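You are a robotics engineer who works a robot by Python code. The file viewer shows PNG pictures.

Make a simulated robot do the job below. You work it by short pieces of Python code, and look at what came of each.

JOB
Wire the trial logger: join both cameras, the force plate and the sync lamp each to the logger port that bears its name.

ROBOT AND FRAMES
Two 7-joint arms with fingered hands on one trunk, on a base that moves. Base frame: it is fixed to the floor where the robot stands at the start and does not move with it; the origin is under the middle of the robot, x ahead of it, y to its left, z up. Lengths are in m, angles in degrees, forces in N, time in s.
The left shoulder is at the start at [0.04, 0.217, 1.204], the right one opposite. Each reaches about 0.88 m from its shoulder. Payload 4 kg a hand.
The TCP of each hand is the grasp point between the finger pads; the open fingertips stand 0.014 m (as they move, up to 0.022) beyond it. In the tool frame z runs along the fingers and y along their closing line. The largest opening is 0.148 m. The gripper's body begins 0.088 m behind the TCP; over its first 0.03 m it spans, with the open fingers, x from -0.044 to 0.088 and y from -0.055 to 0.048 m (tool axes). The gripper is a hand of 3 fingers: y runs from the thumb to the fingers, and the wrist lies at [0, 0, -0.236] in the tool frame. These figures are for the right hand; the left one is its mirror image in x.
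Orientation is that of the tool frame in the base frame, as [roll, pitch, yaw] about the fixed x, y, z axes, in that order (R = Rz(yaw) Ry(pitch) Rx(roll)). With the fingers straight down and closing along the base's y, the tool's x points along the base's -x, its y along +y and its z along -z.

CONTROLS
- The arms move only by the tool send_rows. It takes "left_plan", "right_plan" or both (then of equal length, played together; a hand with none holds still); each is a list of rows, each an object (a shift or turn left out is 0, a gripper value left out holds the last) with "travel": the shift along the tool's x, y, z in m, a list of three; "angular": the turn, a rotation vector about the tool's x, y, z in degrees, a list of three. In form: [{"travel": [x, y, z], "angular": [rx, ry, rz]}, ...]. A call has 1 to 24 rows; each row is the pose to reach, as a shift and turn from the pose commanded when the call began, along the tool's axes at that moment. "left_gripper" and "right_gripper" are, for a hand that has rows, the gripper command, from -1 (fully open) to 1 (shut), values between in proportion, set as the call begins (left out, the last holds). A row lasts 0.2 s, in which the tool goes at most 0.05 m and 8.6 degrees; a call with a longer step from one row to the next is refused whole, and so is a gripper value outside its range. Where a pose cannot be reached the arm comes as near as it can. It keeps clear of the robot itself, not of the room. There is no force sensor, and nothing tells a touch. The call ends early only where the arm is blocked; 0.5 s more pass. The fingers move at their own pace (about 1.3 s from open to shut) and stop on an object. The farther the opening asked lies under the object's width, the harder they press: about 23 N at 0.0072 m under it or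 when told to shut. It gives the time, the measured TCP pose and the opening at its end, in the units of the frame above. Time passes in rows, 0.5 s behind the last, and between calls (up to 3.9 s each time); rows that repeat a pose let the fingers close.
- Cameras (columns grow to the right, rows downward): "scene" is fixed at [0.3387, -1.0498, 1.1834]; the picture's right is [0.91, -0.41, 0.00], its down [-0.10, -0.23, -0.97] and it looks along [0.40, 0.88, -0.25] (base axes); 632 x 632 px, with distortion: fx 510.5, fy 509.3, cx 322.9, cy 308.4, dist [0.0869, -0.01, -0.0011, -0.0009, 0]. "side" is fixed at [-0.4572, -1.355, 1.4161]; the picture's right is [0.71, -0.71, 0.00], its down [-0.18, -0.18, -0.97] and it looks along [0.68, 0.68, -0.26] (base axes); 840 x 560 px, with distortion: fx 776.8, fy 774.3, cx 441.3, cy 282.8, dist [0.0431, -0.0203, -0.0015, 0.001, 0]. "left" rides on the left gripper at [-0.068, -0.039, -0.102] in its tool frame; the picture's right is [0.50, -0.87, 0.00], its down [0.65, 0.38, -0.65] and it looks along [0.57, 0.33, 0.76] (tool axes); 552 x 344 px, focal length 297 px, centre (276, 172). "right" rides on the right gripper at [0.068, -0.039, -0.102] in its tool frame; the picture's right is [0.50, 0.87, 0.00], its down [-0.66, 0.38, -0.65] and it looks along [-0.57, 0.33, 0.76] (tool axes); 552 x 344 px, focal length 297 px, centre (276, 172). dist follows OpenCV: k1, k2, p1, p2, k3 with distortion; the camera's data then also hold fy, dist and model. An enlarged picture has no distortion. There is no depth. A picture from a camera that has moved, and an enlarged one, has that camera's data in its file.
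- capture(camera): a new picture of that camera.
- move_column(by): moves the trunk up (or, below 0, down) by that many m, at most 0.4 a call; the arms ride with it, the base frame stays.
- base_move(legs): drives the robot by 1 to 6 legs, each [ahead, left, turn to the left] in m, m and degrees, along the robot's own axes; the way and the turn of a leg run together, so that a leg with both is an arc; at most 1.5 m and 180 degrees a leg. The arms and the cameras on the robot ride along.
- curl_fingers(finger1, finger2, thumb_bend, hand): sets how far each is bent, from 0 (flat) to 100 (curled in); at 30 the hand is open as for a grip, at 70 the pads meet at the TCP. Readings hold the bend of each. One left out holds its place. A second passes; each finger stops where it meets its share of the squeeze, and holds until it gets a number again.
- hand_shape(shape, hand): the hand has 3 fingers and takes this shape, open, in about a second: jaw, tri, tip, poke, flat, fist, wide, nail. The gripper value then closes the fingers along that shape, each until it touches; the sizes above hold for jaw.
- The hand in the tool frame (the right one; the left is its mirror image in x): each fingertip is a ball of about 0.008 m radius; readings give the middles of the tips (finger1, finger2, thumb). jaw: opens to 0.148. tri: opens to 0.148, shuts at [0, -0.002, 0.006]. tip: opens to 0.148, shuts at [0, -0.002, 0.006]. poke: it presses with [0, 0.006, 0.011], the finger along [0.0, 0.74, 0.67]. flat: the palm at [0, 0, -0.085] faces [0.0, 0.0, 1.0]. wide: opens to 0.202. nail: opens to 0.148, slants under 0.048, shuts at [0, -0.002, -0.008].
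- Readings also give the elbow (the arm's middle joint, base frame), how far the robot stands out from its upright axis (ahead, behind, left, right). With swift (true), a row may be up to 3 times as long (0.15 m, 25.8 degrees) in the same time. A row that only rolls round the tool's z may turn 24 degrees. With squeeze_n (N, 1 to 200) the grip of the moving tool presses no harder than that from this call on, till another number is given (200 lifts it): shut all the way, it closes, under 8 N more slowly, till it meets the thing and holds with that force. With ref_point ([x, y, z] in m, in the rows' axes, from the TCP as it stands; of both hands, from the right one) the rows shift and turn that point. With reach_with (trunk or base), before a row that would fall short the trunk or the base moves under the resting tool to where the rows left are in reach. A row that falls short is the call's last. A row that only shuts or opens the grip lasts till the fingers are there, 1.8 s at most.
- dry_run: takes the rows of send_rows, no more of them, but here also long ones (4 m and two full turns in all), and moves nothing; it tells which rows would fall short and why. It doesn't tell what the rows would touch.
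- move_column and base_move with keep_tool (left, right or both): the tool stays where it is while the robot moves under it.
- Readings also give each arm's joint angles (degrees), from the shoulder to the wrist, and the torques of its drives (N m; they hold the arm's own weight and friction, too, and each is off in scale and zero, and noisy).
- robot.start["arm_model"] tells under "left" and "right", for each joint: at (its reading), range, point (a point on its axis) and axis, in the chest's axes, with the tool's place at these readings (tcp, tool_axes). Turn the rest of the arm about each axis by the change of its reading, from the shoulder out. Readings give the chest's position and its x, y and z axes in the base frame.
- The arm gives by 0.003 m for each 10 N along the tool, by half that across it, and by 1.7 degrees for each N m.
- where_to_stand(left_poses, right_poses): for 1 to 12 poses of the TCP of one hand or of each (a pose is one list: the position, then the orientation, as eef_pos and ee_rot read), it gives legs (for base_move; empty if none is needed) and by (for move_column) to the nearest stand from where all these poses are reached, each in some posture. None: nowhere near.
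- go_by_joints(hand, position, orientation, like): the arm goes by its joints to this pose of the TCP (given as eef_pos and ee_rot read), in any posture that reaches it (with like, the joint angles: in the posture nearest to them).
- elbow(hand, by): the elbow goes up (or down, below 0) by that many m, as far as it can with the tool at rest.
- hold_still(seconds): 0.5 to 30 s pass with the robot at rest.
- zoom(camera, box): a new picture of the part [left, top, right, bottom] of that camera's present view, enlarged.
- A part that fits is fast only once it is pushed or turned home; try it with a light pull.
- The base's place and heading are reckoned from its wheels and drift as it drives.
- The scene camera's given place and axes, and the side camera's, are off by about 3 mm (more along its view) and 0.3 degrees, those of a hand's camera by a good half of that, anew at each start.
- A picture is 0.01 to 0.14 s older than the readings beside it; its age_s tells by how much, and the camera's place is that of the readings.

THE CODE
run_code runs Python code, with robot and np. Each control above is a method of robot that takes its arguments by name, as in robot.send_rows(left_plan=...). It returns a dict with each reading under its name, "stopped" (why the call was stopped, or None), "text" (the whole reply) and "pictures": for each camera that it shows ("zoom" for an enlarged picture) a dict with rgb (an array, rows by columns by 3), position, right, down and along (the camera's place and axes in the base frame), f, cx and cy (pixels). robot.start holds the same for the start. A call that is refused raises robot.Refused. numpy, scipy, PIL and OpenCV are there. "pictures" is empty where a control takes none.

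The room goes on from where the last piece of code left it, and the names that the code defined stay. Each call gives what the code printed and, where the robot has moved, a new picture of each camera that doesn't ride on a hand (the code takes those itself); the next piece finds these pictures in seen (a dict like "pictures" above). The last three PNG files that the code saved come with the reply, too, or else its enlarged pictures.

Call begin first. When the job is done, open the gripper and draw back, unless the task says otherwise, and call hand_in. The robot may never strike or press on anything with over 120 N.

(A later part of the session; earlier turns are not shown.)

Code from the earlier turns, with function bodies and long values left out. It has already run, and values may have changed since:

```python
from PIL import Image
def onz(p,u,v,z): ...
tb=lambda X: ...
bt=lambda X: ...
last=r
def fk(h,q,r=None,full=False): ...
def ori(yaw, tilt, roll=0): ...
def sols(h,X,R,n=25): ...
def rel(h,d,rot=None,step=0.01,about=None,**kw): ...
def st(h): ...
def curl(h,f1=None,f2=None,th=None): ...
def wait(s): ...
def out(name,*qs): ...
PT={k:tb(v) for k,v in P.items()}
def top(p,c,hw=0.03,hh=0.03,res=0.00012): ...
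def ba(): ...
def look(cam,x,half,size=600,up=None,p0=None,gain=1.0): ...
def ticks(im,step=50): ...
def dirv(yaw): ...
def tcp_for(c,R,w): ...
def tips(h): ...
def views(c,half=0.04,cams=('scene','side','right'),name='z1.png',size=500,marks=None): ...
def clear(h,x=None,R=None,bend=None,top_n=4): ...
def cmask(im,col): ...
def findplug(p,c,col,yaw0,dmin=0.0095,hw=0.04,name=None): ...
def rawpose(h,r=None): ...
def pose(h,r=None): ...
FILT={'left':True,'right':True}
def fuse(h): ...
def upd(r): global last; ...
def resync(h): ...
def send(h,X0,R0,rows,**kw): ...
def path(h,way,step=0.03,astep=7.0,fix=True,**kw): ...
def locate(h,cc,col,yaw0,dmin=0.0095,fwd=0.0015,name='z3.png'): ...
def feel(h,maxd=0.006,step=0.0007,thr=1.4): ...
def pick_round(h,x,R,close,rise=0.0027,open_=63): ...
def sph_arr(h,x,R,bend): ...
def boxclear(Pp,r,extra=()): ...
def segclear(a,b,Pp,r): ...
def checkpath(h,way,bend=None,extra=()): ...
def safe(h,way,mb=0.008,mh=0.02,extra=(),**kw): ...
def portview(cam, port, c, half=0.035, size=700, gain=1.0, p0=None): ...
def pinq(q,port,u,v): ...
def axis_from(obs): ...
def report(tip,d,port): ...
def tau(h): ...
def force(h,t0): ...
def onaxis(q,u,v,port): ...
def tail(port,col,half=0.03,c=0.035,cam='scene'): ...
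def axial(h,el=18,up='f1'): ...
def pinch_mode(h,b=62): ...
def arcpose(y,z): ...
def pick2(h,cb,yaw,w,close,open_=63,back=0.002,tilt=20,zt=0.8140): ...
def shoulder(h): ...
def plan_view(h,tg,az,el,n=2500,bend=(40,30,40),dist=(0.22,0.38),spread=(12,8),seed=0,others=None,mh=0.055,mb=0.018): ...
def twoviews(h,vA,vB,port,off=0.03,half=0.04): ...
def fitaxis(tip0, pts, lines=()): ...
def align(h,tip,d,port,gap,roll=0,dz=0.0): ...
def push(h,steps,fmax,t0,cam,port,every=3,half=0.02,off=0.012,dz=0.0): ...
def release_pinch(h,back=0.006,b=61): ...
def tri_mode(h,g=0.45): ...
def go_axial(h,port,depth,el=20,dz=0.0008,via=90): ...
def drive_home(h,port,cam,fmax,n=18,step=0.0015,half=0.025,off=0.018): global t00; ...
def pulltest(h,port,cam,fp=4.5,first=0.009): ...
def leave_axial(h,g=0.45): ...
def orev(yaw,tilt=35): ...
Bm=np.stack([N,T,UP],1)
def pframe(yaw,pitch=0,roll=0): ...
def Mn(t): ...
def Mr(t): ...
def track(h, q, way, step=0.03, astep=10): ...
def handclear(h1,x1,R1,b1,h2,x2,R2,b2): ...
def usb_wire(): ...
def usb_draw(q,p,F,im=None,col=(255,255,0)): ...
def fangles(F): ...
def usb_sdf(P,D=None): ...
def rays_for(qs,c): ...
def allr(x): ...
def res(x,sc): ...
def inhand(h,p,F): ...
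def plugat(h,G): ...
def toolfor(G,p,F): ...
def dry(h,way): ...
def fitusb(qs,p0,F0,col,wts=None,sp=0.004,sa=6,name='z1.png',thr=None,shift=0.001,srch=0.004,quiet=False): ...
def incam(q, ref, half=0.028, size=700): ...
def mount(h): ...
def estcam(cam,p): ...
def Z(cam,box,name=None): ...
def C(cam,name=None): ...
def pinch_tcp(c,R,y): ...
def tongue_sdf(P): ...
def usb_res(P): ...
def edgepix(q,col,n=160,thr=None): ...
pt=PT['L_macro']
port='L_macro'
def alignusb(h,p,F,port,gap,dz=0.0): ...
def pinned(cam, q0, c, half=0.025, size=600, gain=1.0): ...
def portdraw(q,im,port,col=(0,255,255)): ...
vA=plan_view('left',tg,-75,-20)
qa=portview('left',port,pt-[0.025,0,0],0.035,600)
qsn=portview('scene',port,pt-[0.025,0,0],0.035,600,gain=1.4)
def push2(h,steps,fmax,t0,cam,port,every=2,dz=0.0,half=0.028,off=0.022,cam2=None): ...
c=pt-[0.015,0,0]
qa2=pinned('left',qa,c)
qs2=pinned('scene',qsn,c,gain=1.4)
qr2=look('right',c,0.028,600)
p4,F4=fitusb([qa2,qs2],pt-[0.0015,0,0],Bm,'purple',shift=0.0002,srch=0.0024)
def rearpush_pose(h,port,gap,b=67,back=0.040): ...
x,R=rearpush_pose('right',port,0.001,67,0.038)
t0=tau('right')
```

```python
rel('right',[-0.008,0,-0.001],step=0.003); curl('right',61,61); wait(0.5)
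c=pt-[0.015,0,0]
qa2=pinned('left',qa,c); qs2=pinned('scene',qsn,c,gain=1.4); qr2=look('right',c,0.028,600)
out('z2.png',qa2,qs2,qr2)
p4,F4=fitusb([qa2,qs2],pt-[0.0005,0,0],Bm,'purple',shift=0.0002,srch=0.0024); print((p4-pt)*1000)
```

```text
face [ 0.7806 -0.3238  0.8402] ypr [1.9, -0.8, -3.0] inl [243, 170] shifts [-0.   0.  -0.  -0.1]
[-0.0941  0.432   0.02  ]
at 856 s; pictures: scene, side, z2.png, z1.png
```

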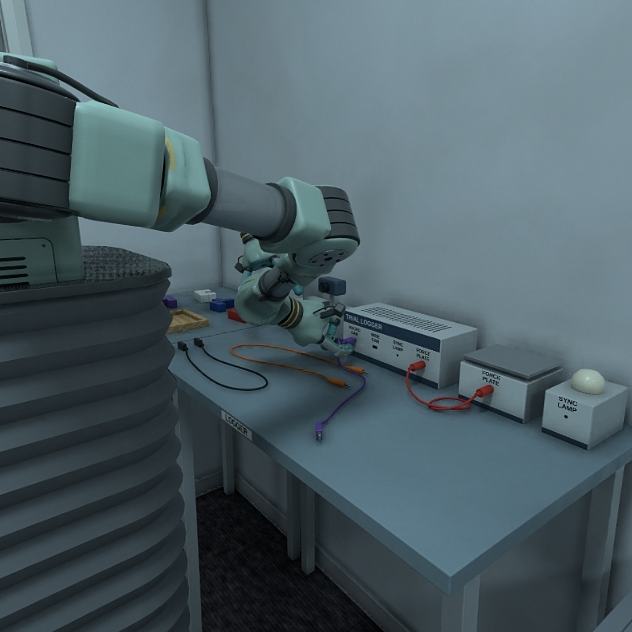

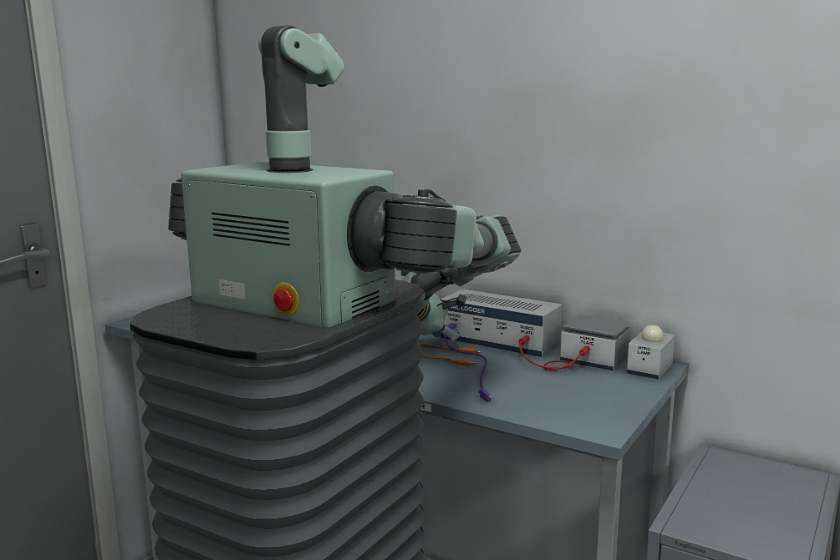

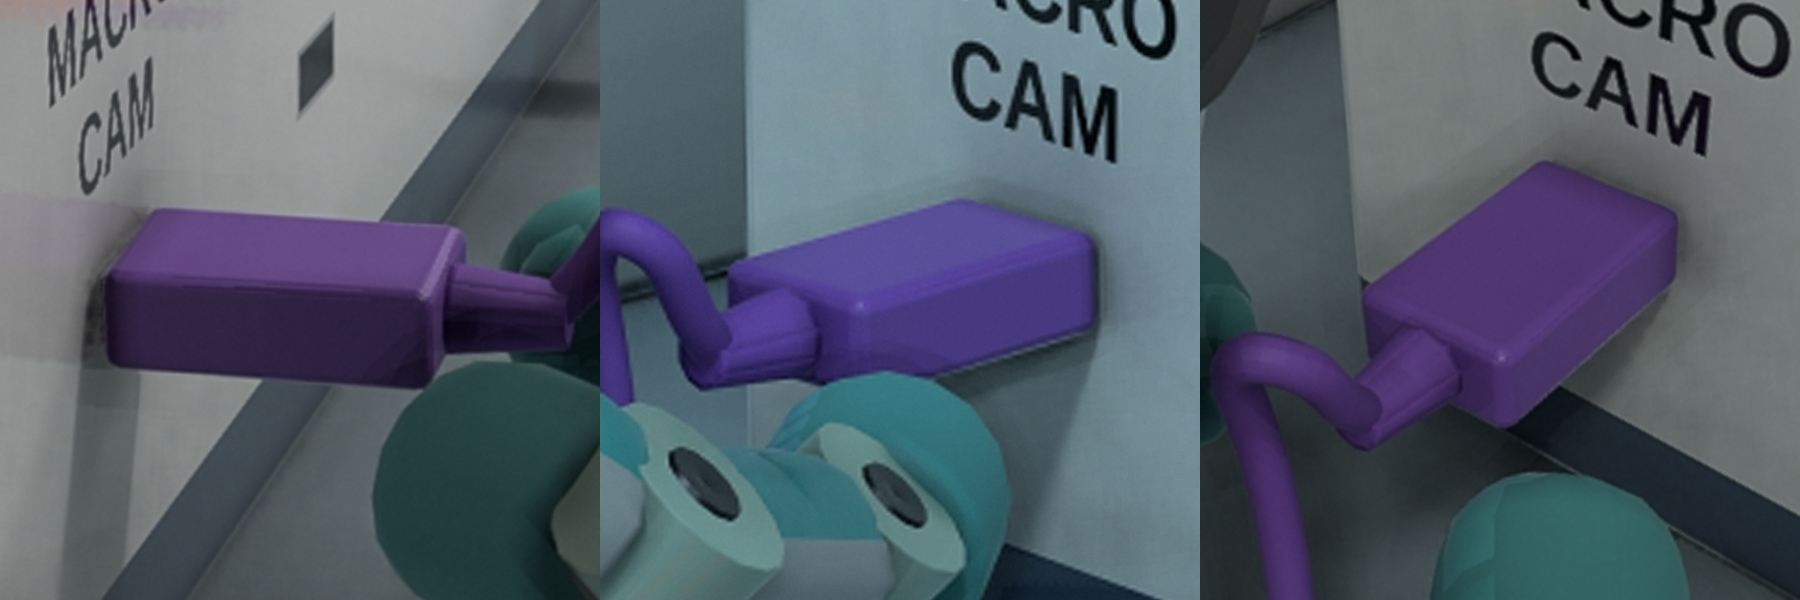

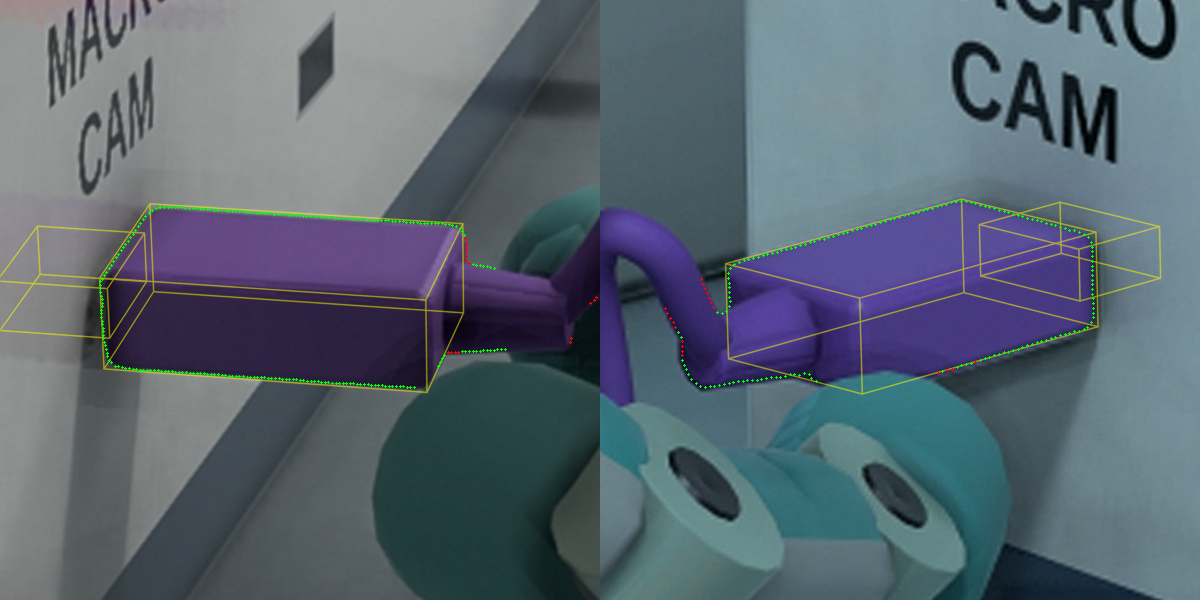

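```python
def usb_test(h,port,cam,qpin,col,pull=3.5,thr=None):
    R=pose(h)[1]; x=pinch_tcp(PT[port]-[0.0245,0,0.001],R,0.0092)
    rel(h,x-tb(pose(h)[0]),step=0.004); t0=tau(h); curl(h,70,70); wait(0.8); print('closed',force(h,t0),((tips(h)[:2]-PT[port])*1000).round(1).tolist())
    ims=[look(cam,PT[port]-[0.012,0,0],0.02,400,gain=1.4)]
    for i in range(9):
        rel(h,[-0.0012,0,0]); F=force(h,t0); print('pull',F,tb(rawpose(h)[0])[0].round(4),tb(pose(h)[0])[0].round(4))
        if F[0]>pull: break
    ims.append(look(cam,PT[port]-[0.012,0,0],0.02,400,gain=1.4))
    for i in range(8):
        rel(h,[0.0015,0,0]); F=force(h,t0); print('press',F)
        if F[0]<-5: break
    ims.append(look(cam,PT[port]-[0.012,0,0],0.02,400,gain=1.4))
    rel(h,[-0.0015,0,0]); curl(h,61,61); wait(0.4); rel(h,[-0.012,0,0],step=0.006)
    ims.append(look(cam,PT[port]-[0.012,0,0],0.02,400,gain=1.4)); out('z1.png',*ims)
usb_test('right',port,'left',qa,'purple')
qa2=pinned('left',qa,c); qs2=pinned('scene',qsn,c,gain=1.4)
p4,F4=fitusb([qa2,qs2],pt-[0.0005,0,0],Bm,'purple',shift=0.0002,srch=0.0024,name='z2.png'); print((p4-pt)*1000)
```

```text
closed [-4.7  0.6  0.4] [[-20.1, -14.6, -1.9], [-20.0, 14.0, 0.1]]
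pull [-1.3  1.2 -1.3] 0.7527 0.7544
pull [-0.1  1.9 -1.9] 0.7523 0.7532
pull [ 1.8  1.3 -1.7] 0.7516 0.752
pull [ 3.8  2.1 -1.2] 0.7509 0.7508
press [ 0.6  0.5 -0.3]
press [-2.3  0.3 -0.1]
press [-4.4 -0.2  0.6]
press [-5.9  0.2  0.4]
Traceback (most recent call last):
  File "code141", line 15, in <module>
    usb_test('right',port,'left',qa,'purple')
    ~~~~~~~~^^^^^^^^^^^^^^^^^^^^^^^^^^^^^^^^^
  File "code141", line 13, in usb_test
    rel(h,[-0.0015,0,0]); curl(h,61,61); wait(0.4); rel(h,[-0.012,0,0],step=0.006)
                                         ~~~~^^^^^
  File "code11", line 47, in wait
    def wait(s): return upd(robot.hold_still(seconds=s))
                            ~~~~~~~~~~~~~~~~^^^^^^^^^^^
Refused: 0.4 is not a number from 0.5 to 30
at 865 s; pictures: scene, side, 1507_zoom.png, 1513_zoom.png, 1519_zoom.png
```

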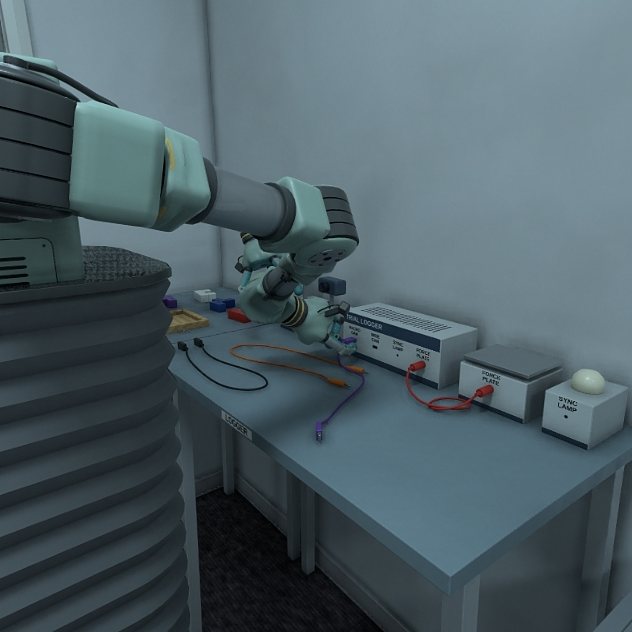

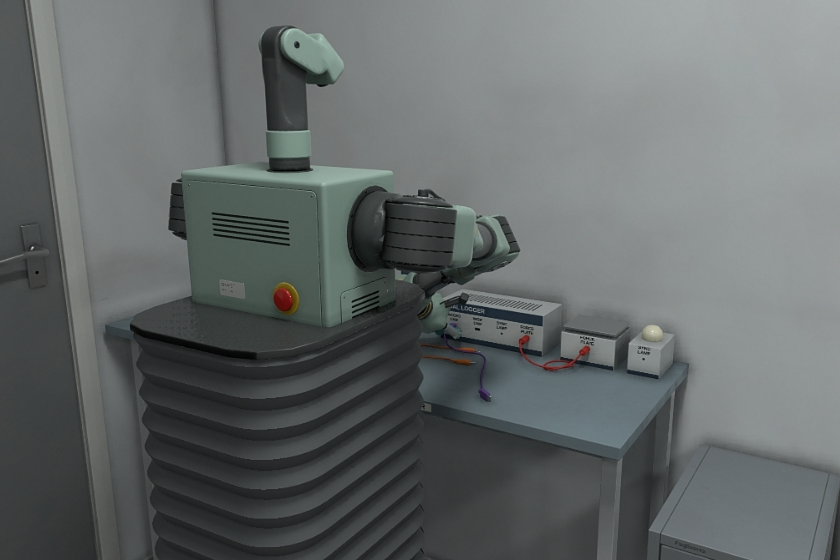

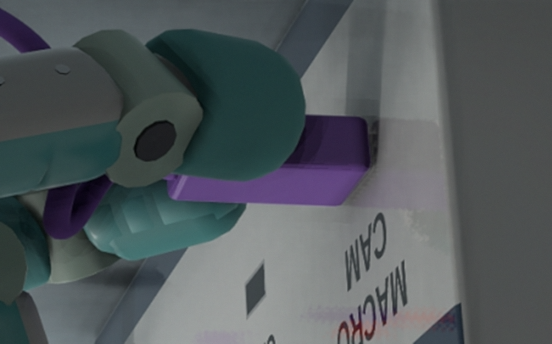

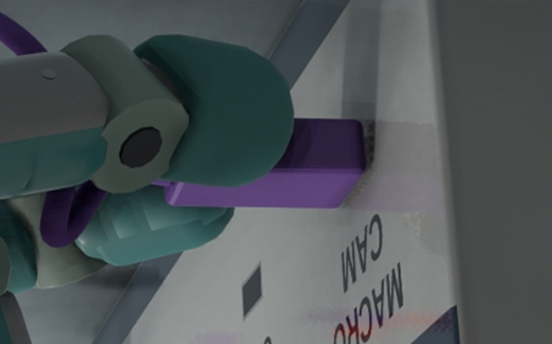

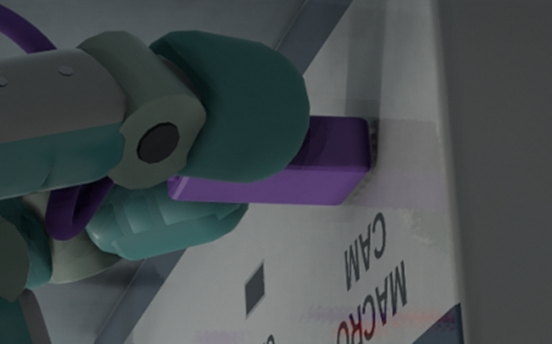

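```python
def wait(s): return upd(robot.hold_still(seconds=max(0.5,s)))
rel('right',[-0.012,0,0],step=0.006); curl('right',55,55); FILT['right']=True
rel('right',[-0.01,0,0.03],step=0.01)
views(pt-[0.05,0,0],0.06,cams=('left','scene','right'),name='z3.png',size=500)
rel('right',[-0.03,0,0.07],step=0.02)
qa2=pinned('left',qa,c); qs2=pinned('scene',qsn,c,gain=1.4)
p4,F4=fitusb([qa2,qs2],pt-[0.0005,0,0],Bm,'purple',shift=0.0002,srch=0.0024,name='z2.png'); print((p4-pt)*1000)
safe('right',[([0.60,-0.55,1.03],ori(170,-20))]); safe('left',[(vA[0]+[-0.03,0.0,0.07],vA[1]),([0.62,-0.14,1.02],ori(160,0))])
views(np.array([0.64,-0.43,0.81]),0.17,cams=('scene','right'),name='z1.png',size=800)
```

```text
face [ 0.7808 -0.3233  0.8402] ypr [-0.7, -0.8, -1.4] inl [210, 160] shifts [-0.   0.1 -0.1 -0.1]
[0.1192 0.8899 0.0134]
at 876 s; pictures: scene, side, z3.png, z2.png, z1.png
```

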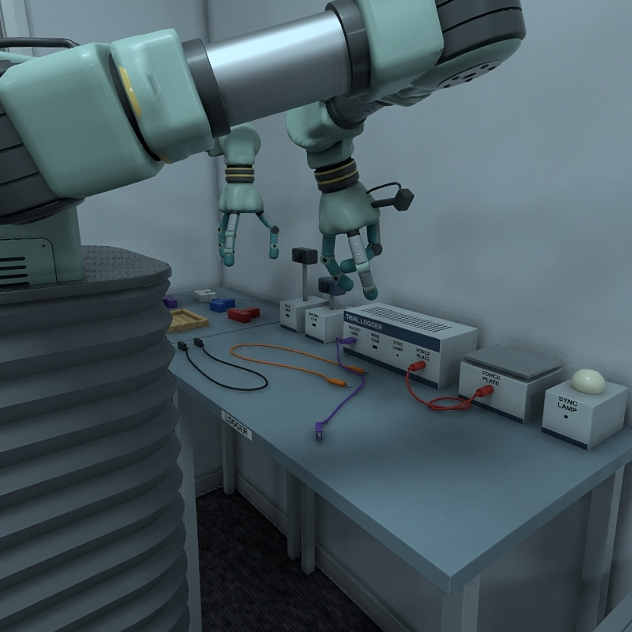

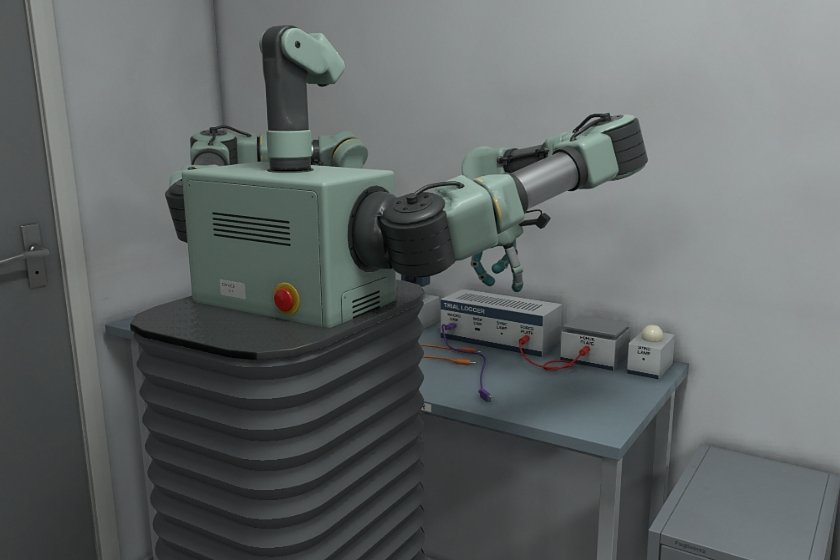

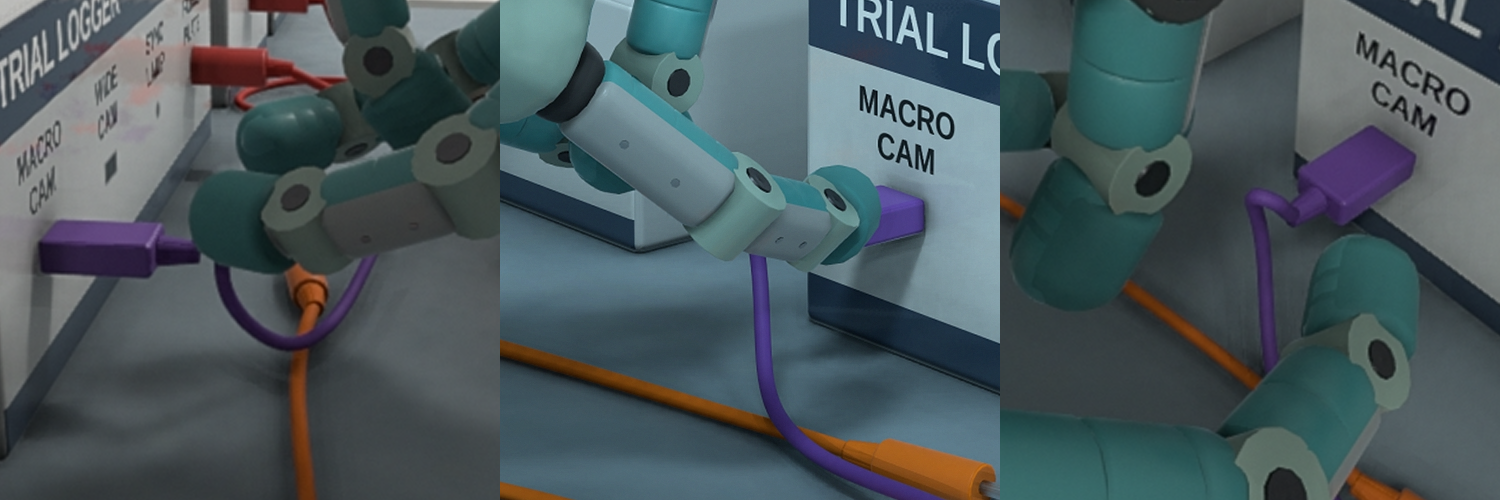

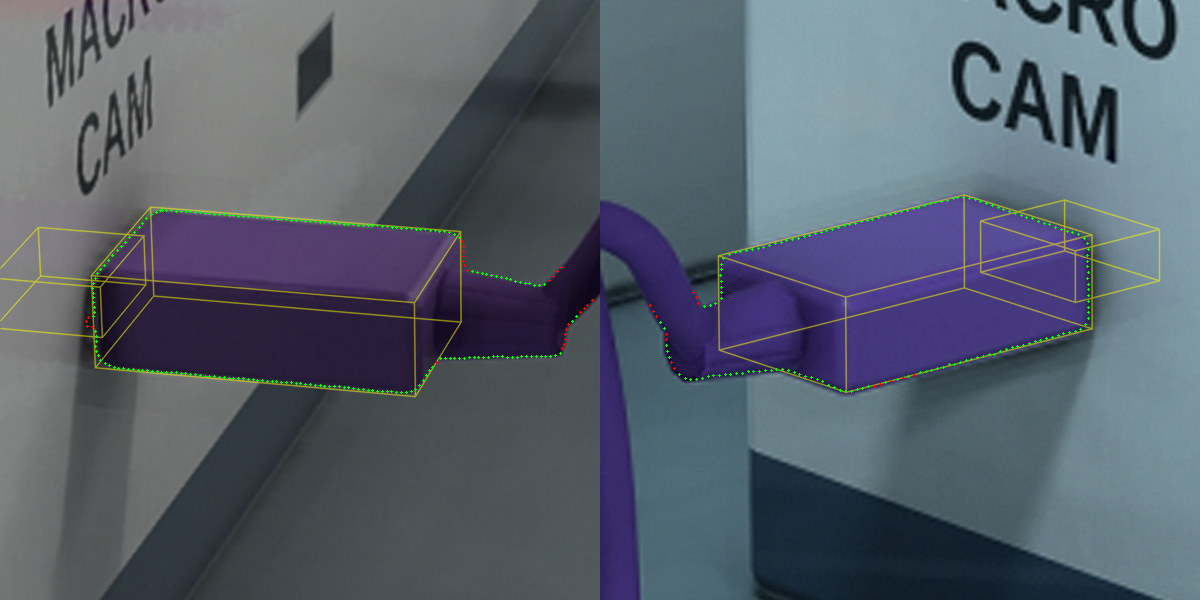

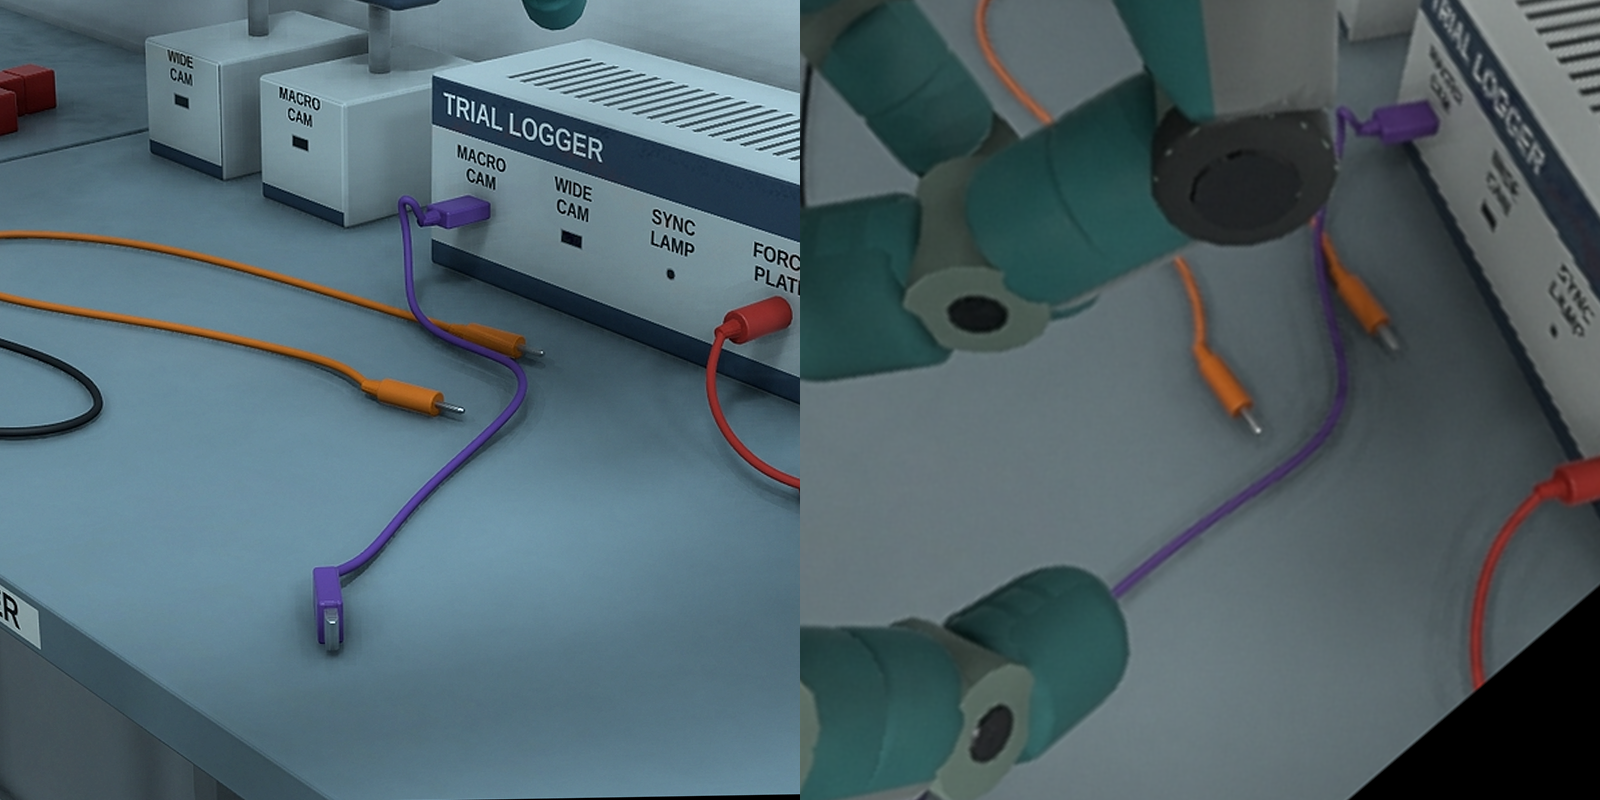

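```python
qs=views(np.array([0.50,-0.575,0.808]),0.035,cams=('scene','side','right'),name='z2.png',size=600)
```

```text
at 876 s; pictures: z2.png
```

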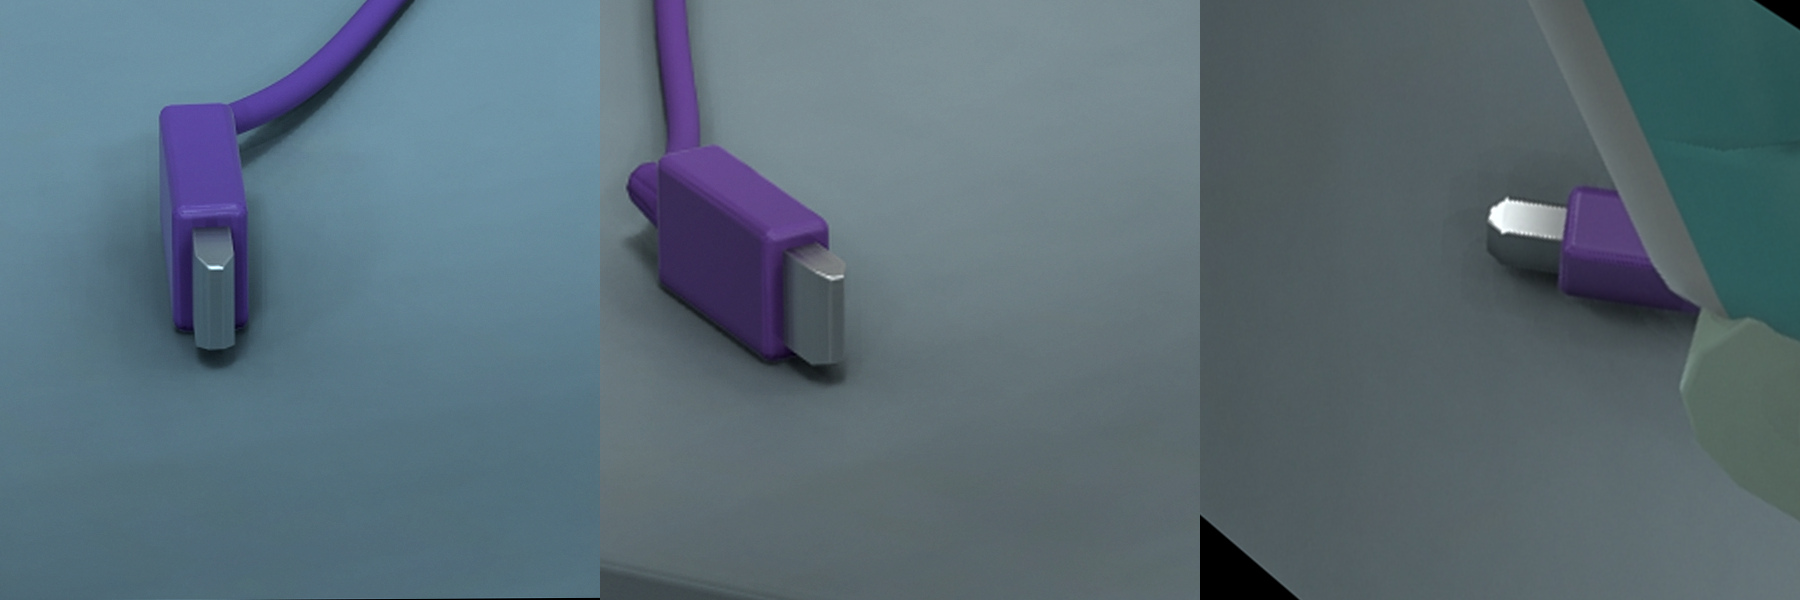

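```python
fa=tb(onz(qs[0],211,208,0.8163)); ra=tb(onz(qs[0],196,106,0.8163)); print(fa,ra); yw=np.degrees(np.arctan2(*(fa-ra)[1::-1])); print(yw)
fa[2]=0.8082
pP,FP=fitusb(qs,fa,pframe(yw,0,90),'purple',shift=0.0005)
yw=fangles(FP)[0]
R=ori(yw,-35); c=pP-0.0045*dirv(yw); c[2]=0.8122; xg=tcp_for(c,R,0.006); print(xg,xg-tb(R[:,2])*0.236)
S=sols('right',bt(xg+[0,0,0.05]),R,40)
for q in sorted(S,key=lambda q:q[4])[::2]: print(q.round(),tb(fk('right',q,None,True)[2][3]).round(2))
```

```text
[ 0.4965 -0.5628  0.8163] [ 0.5113 -0.5411  0.8163]
-124.44110694207615
face [ 0.4961 -0.5642  0.808 ] ypr [-124.8, -0.3, 91.0] inl [143, 134, 175] shifts [ 0.5  0.5  0.3  0.2  0.5 -0.9]
[ 0.4997 -0.559   0.8208] [ 0.4224 -0.6702  1.0141]
[  16.   37.  -22.  134. -161.  109.  -39.] [ 0.25 -0.84  0.92]
[  16.   38.  -22.  134. -160.  107.  -38.] [ 0.25 -0.84  0.93]
[  85.   57. -117.  134. -150.   47.   28.] [ 0.36 -0.92  1.17]
[  50.   59.  -73.  134.   71.  -67. -142.] [ 0.31 -0.93  1.07]
[ 11.  11.   1. 134. 161. 152. -89.] [ 0.24 -0.7   0.86]
at 876 s; pictures: z1.png
```

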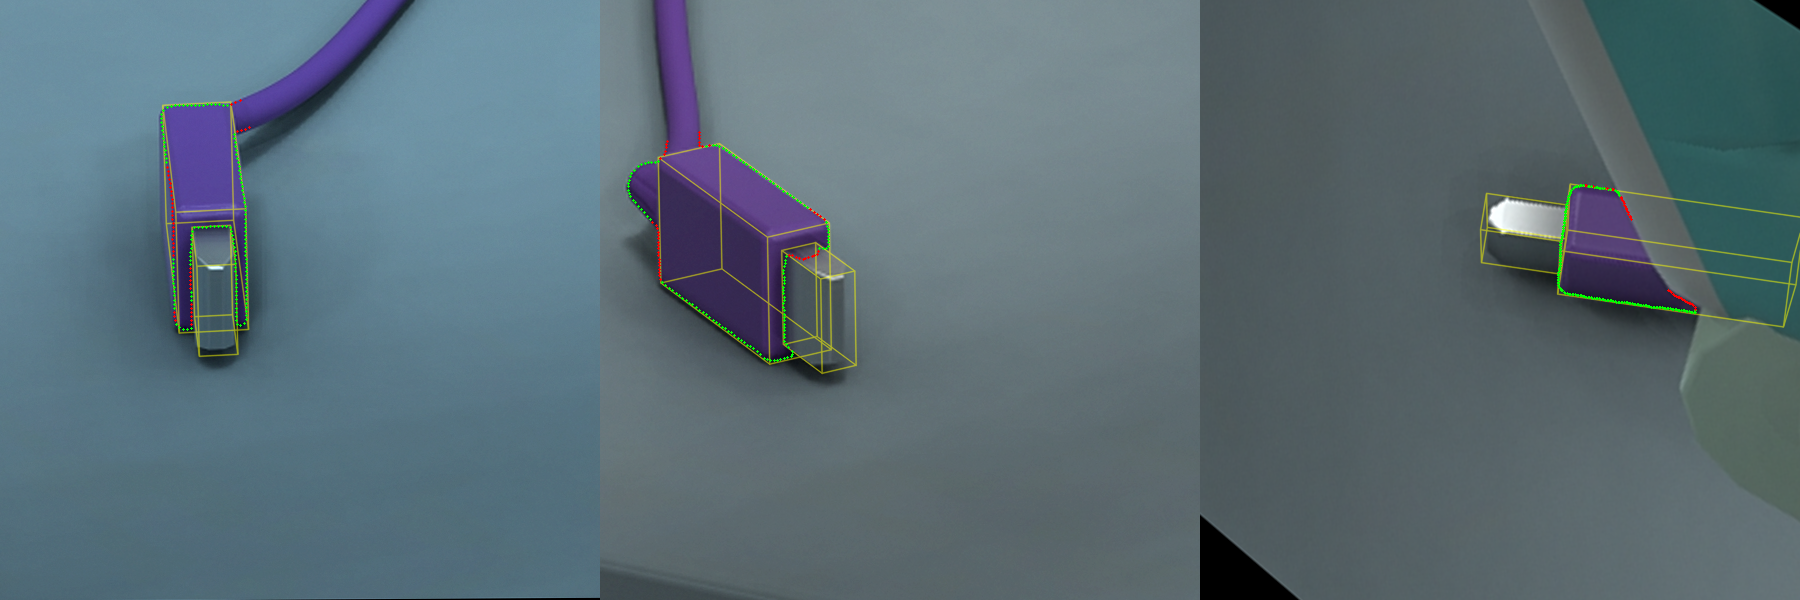

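```python
h='right'; yw=235.2; R=ori(yw,20); cb=pP-0.014*dirv(yw)
x=tcp_for(cb,R,0.006); x[2]=0.8155
way=[(x+[0,0,0.09],R),(x+[0,0,0.03],R)]
print(track(h,np.array(last['right_joint angles']),way+[([0.575,-0.385,0.86],ori(165,20)),([0.575,-0.385,0.82],ori(95,20))]))
curl(h,62.5,62.5); safe(h,way); st(h)
qs=views(cb+[0,0,0.008],0.035,cams=('scene','side','right'),name='z2.png',size=500,marks=tips(h)[:2])
p_,F_=fitusb(qs,pP,FP,'purple',shift=0.0005)
p=C('scene'); Image.fromarray(ticks(top(Z('scene',[160,300,420,470]),np.array([0.60,-0.38,0.803]),0.25,0.17,0.0005),100)).save('z3.png')
```

```text
(array([  93.0744,   12.0053, -126.5876,   91.0787,  113.8612,  -40.9625,
        -14.5295]), np.float64(20.41242434133038), np.float64(1.1640358698461446), np.float64(13.353339844484378))
right tb [ 0.5084 -0.546   0.845 ] yaw -124.8 tilt 20.0 roll 0.0 q [85, 22, -109, 103, 124, -108, -119] bend [62.0, 62.0, 100.0] tips [[0.0207, 0.0117, 0.0066], [-0.0201, 0.0122, 0.0064], [0.0, 0.029, -0.0386]]
face [ 0.4969 -0.563   0.8082] ypr [-124.7, -0.1, 91.3] inl [150, 149, 154] shifts [ 0.2 -0.2 -0.3 -0.4 -0.3 -0. ]
at 880 s; pictures: scene, side, z2.png, z1.png, z3.png
```

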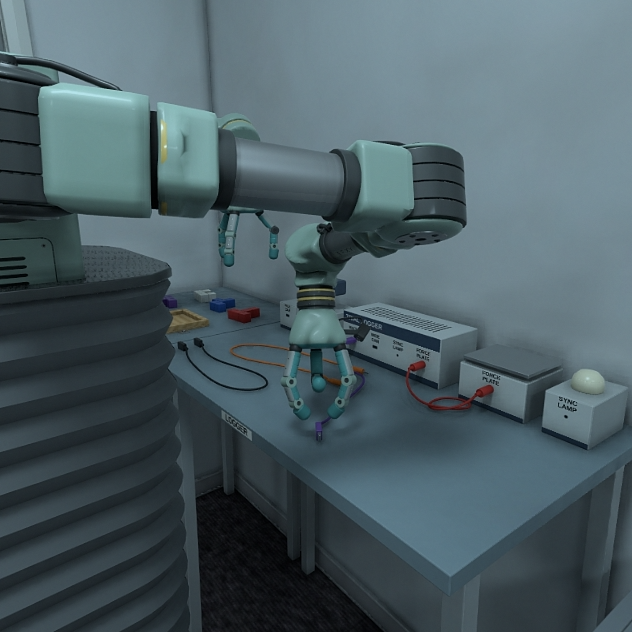

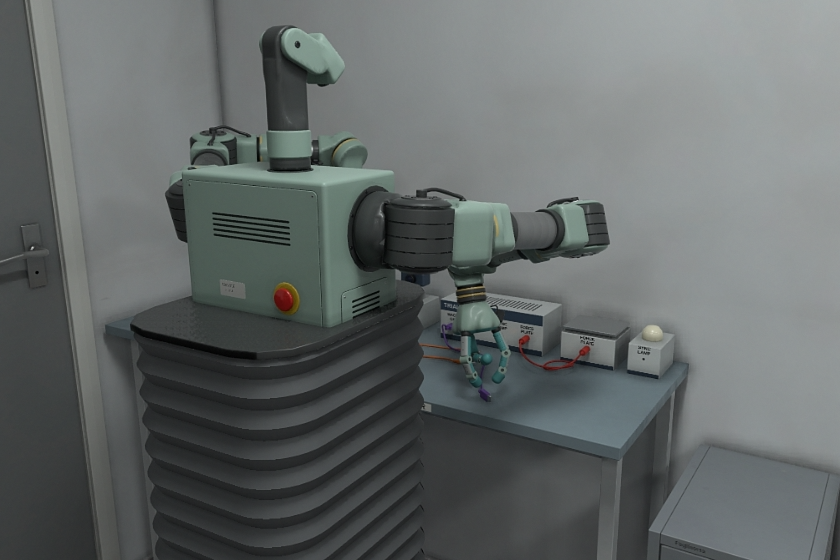

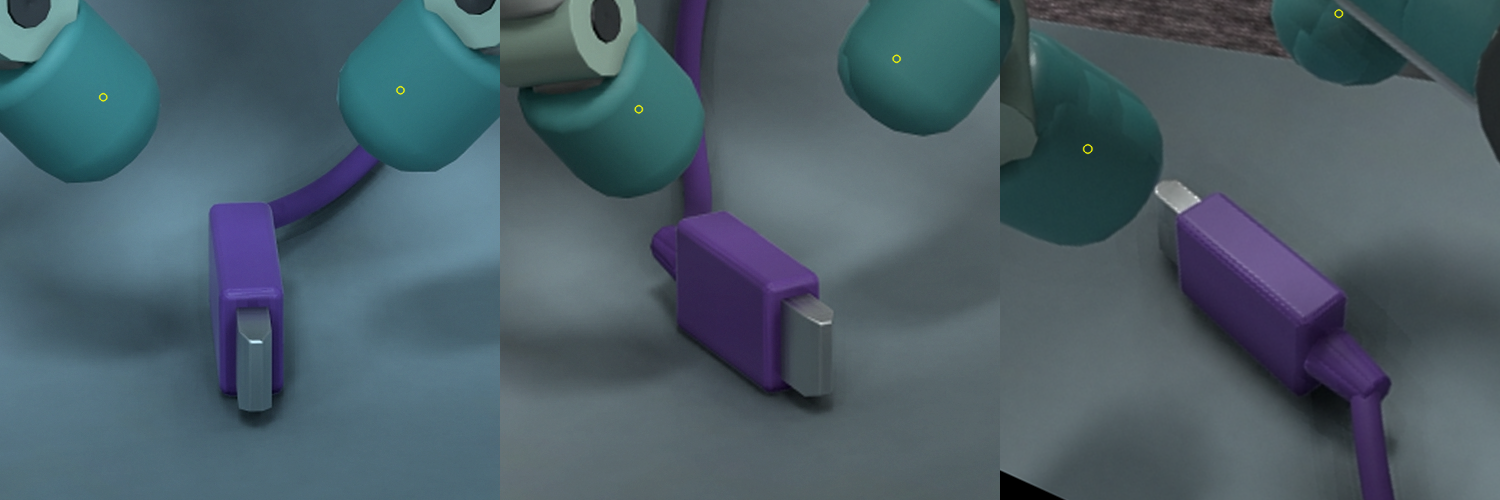

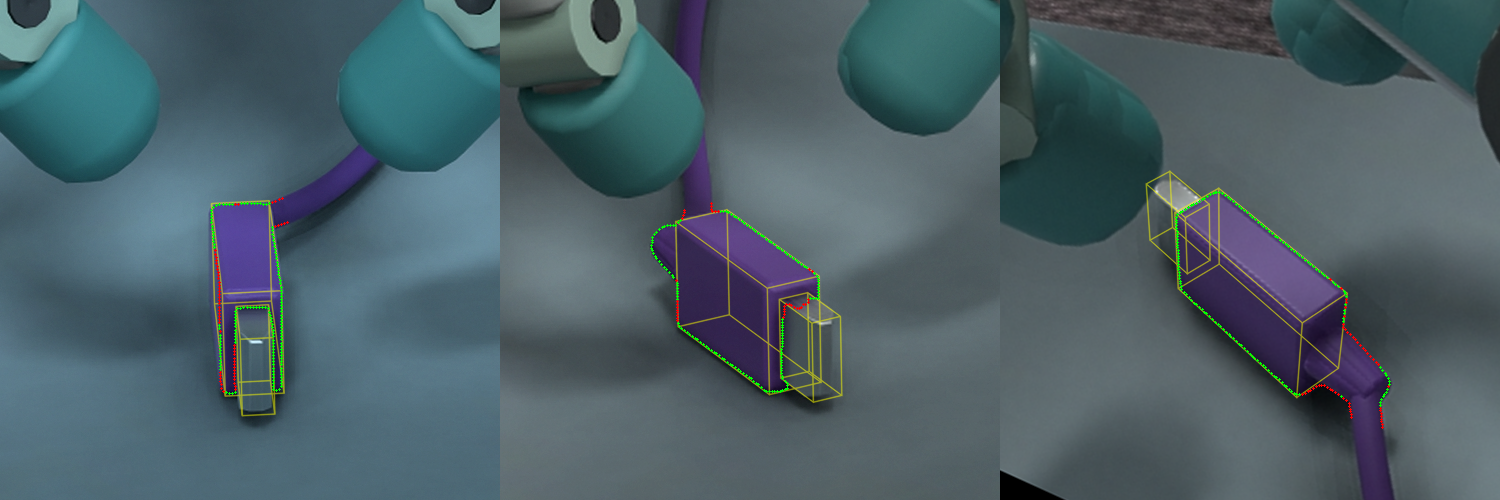

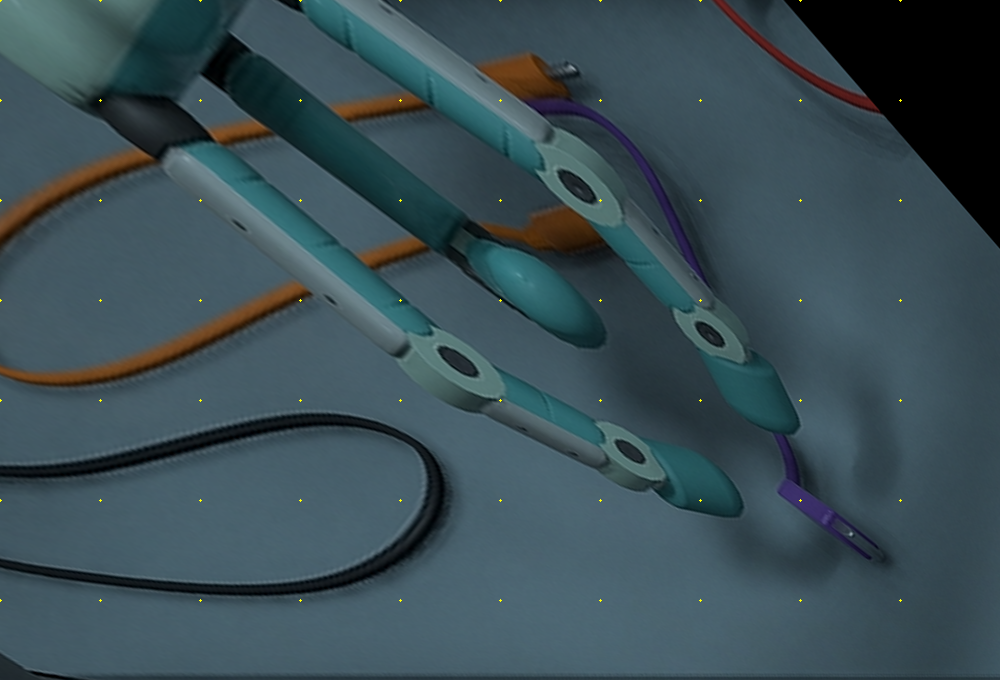

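```python
cb=p_-0.014*dirv(yw)
pick2('right',cb,yw,0.006,73,open_=62.5,back=0.0,tilt=20,zt=0.8157)
qs=views(cb+[0,0,0.012],0.035,cams=('scene','side','right'),name='z2.png',size=500,marks=tips(h)[:2])
p_,F_=fitusb(qs,p_+[0,0,0.012]-0.003*dirv(yw),F_,'purple',shift=0.0005); GR=inhand('right',p_,F_)
```

```text
[ 0.5092 -0.5451  0.8162]
[70.0, 69.0, 100.0] [[0.0099, 0.0012, 0.0054], [-0.0099, 0.0031, 0.0055]] [ 0.2 -0.3  0.9] [ 0.5091 -0.5449  0.8166]
[70.0, 69.0, 100.0] [[0.0099, 0.0012, 0.0054], [-0.0101, 0.0029, 0.0056]]
[70.0, 69.0, 100.0] [[0.0099, 0.0012, 0.0054], [-0.0101, 0.0029, 0.0056]]
face [ 0.4992 -0.5589  0.8191] ypr [-125.0, -1.2, 90.7] inl [192, 98, 92] shifts [ 0.3  0.  -0.1 -0.3 -0.1 -0.4]
at 888 s; pictures: scene, side, z2.png, z1.png
```

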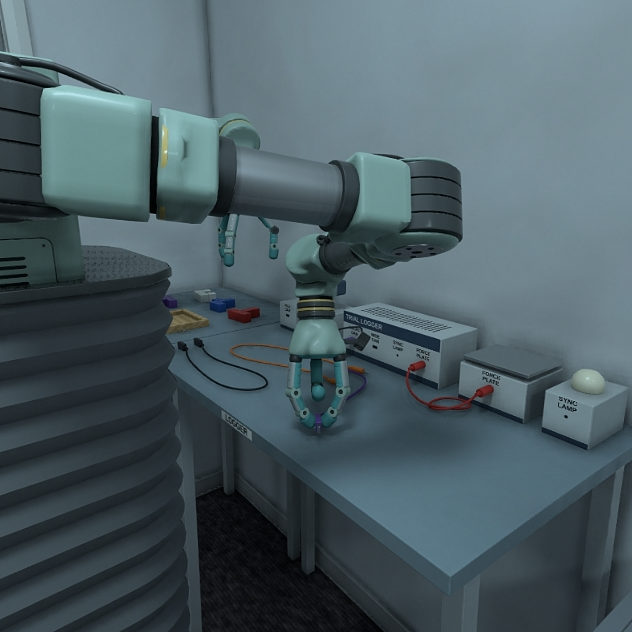

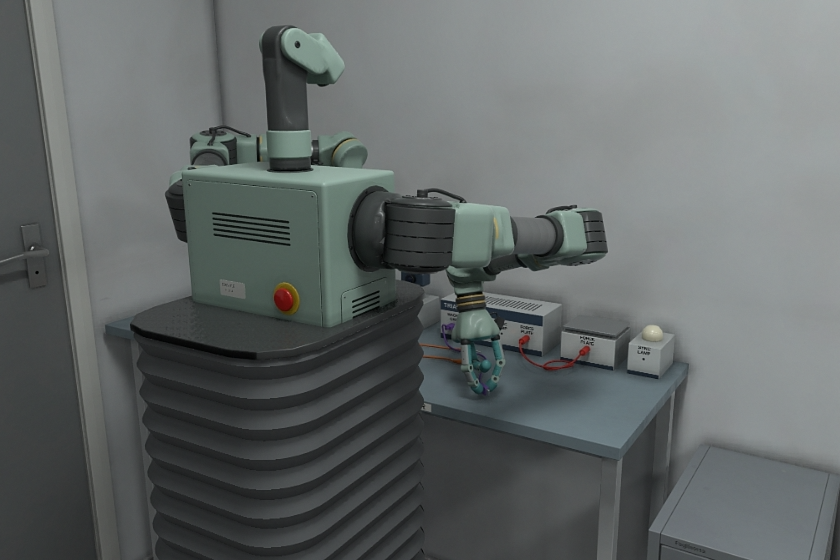

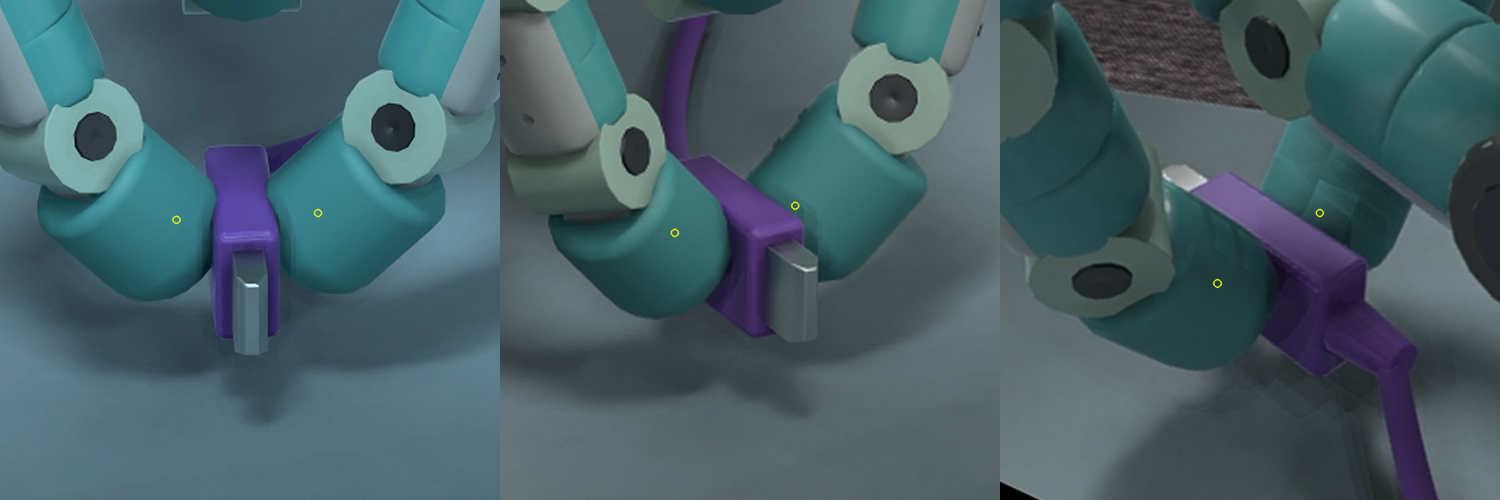

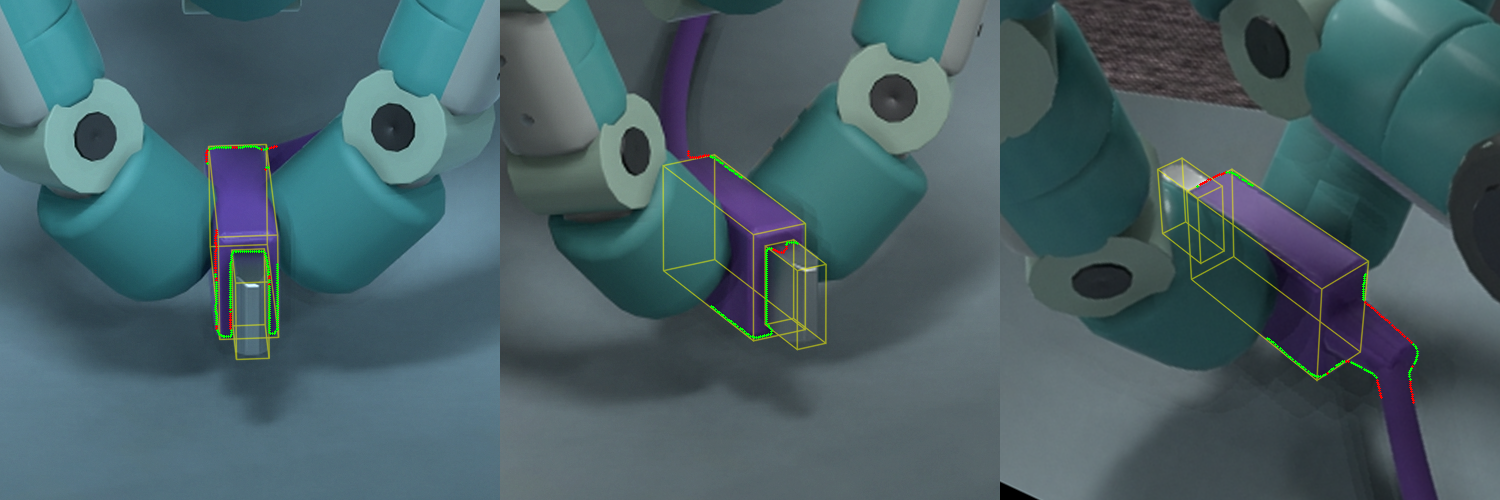

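```python
way=[toolfor(GR,[0.505,-0.55,0.85],pframe(235,0,90)),toolfor(GR,[0.51,-0.46,0.855],pframe(170,0,90)),toolfor(GR,[0.56,-0.39,0.85],pframe(120,0,90)),toolfor(GR,[0.59,-0.37,0.825],pframe(95,0,90))]
safe('right',way,step=0.015,astep=7); st('right')
pp,FF=plugat('right',GR)
qs=views(pp-0.014*dirv(95),0.035,cams=('scene','side','right'),name='z2.png',size=500)
p_,F_=fitusb([qs[0],qs[2]],pp,FF,'purple',shift=0.0005)
views(np.array([0.64,-0.42,0.81]),0.15,cams=('scene',),name='z3.png',size=800)
```

```text
right tb [ 0.5911 -0.3874  0.8333] yaw 95.5 tilt 21.2 roll -0.6 q [93, 15, -122, 91, 114, -45, -15] bend [70.0, 69.0, 100.0] tips [[0.0099, 0.0012, 0.0054], [-0.0111, 0.0033, 0.0053], [-0.0002, 0.0282, -0.0413]]
face [ 0.589  -0.371   0.8265] ypr [97.7, 1.7, 89.3] inl [89, 105] shifts [-0.2  0.6  0.2 -0.7]
at 895 s; pictures: scene, side, z2.png, z1.png, z3.png
```

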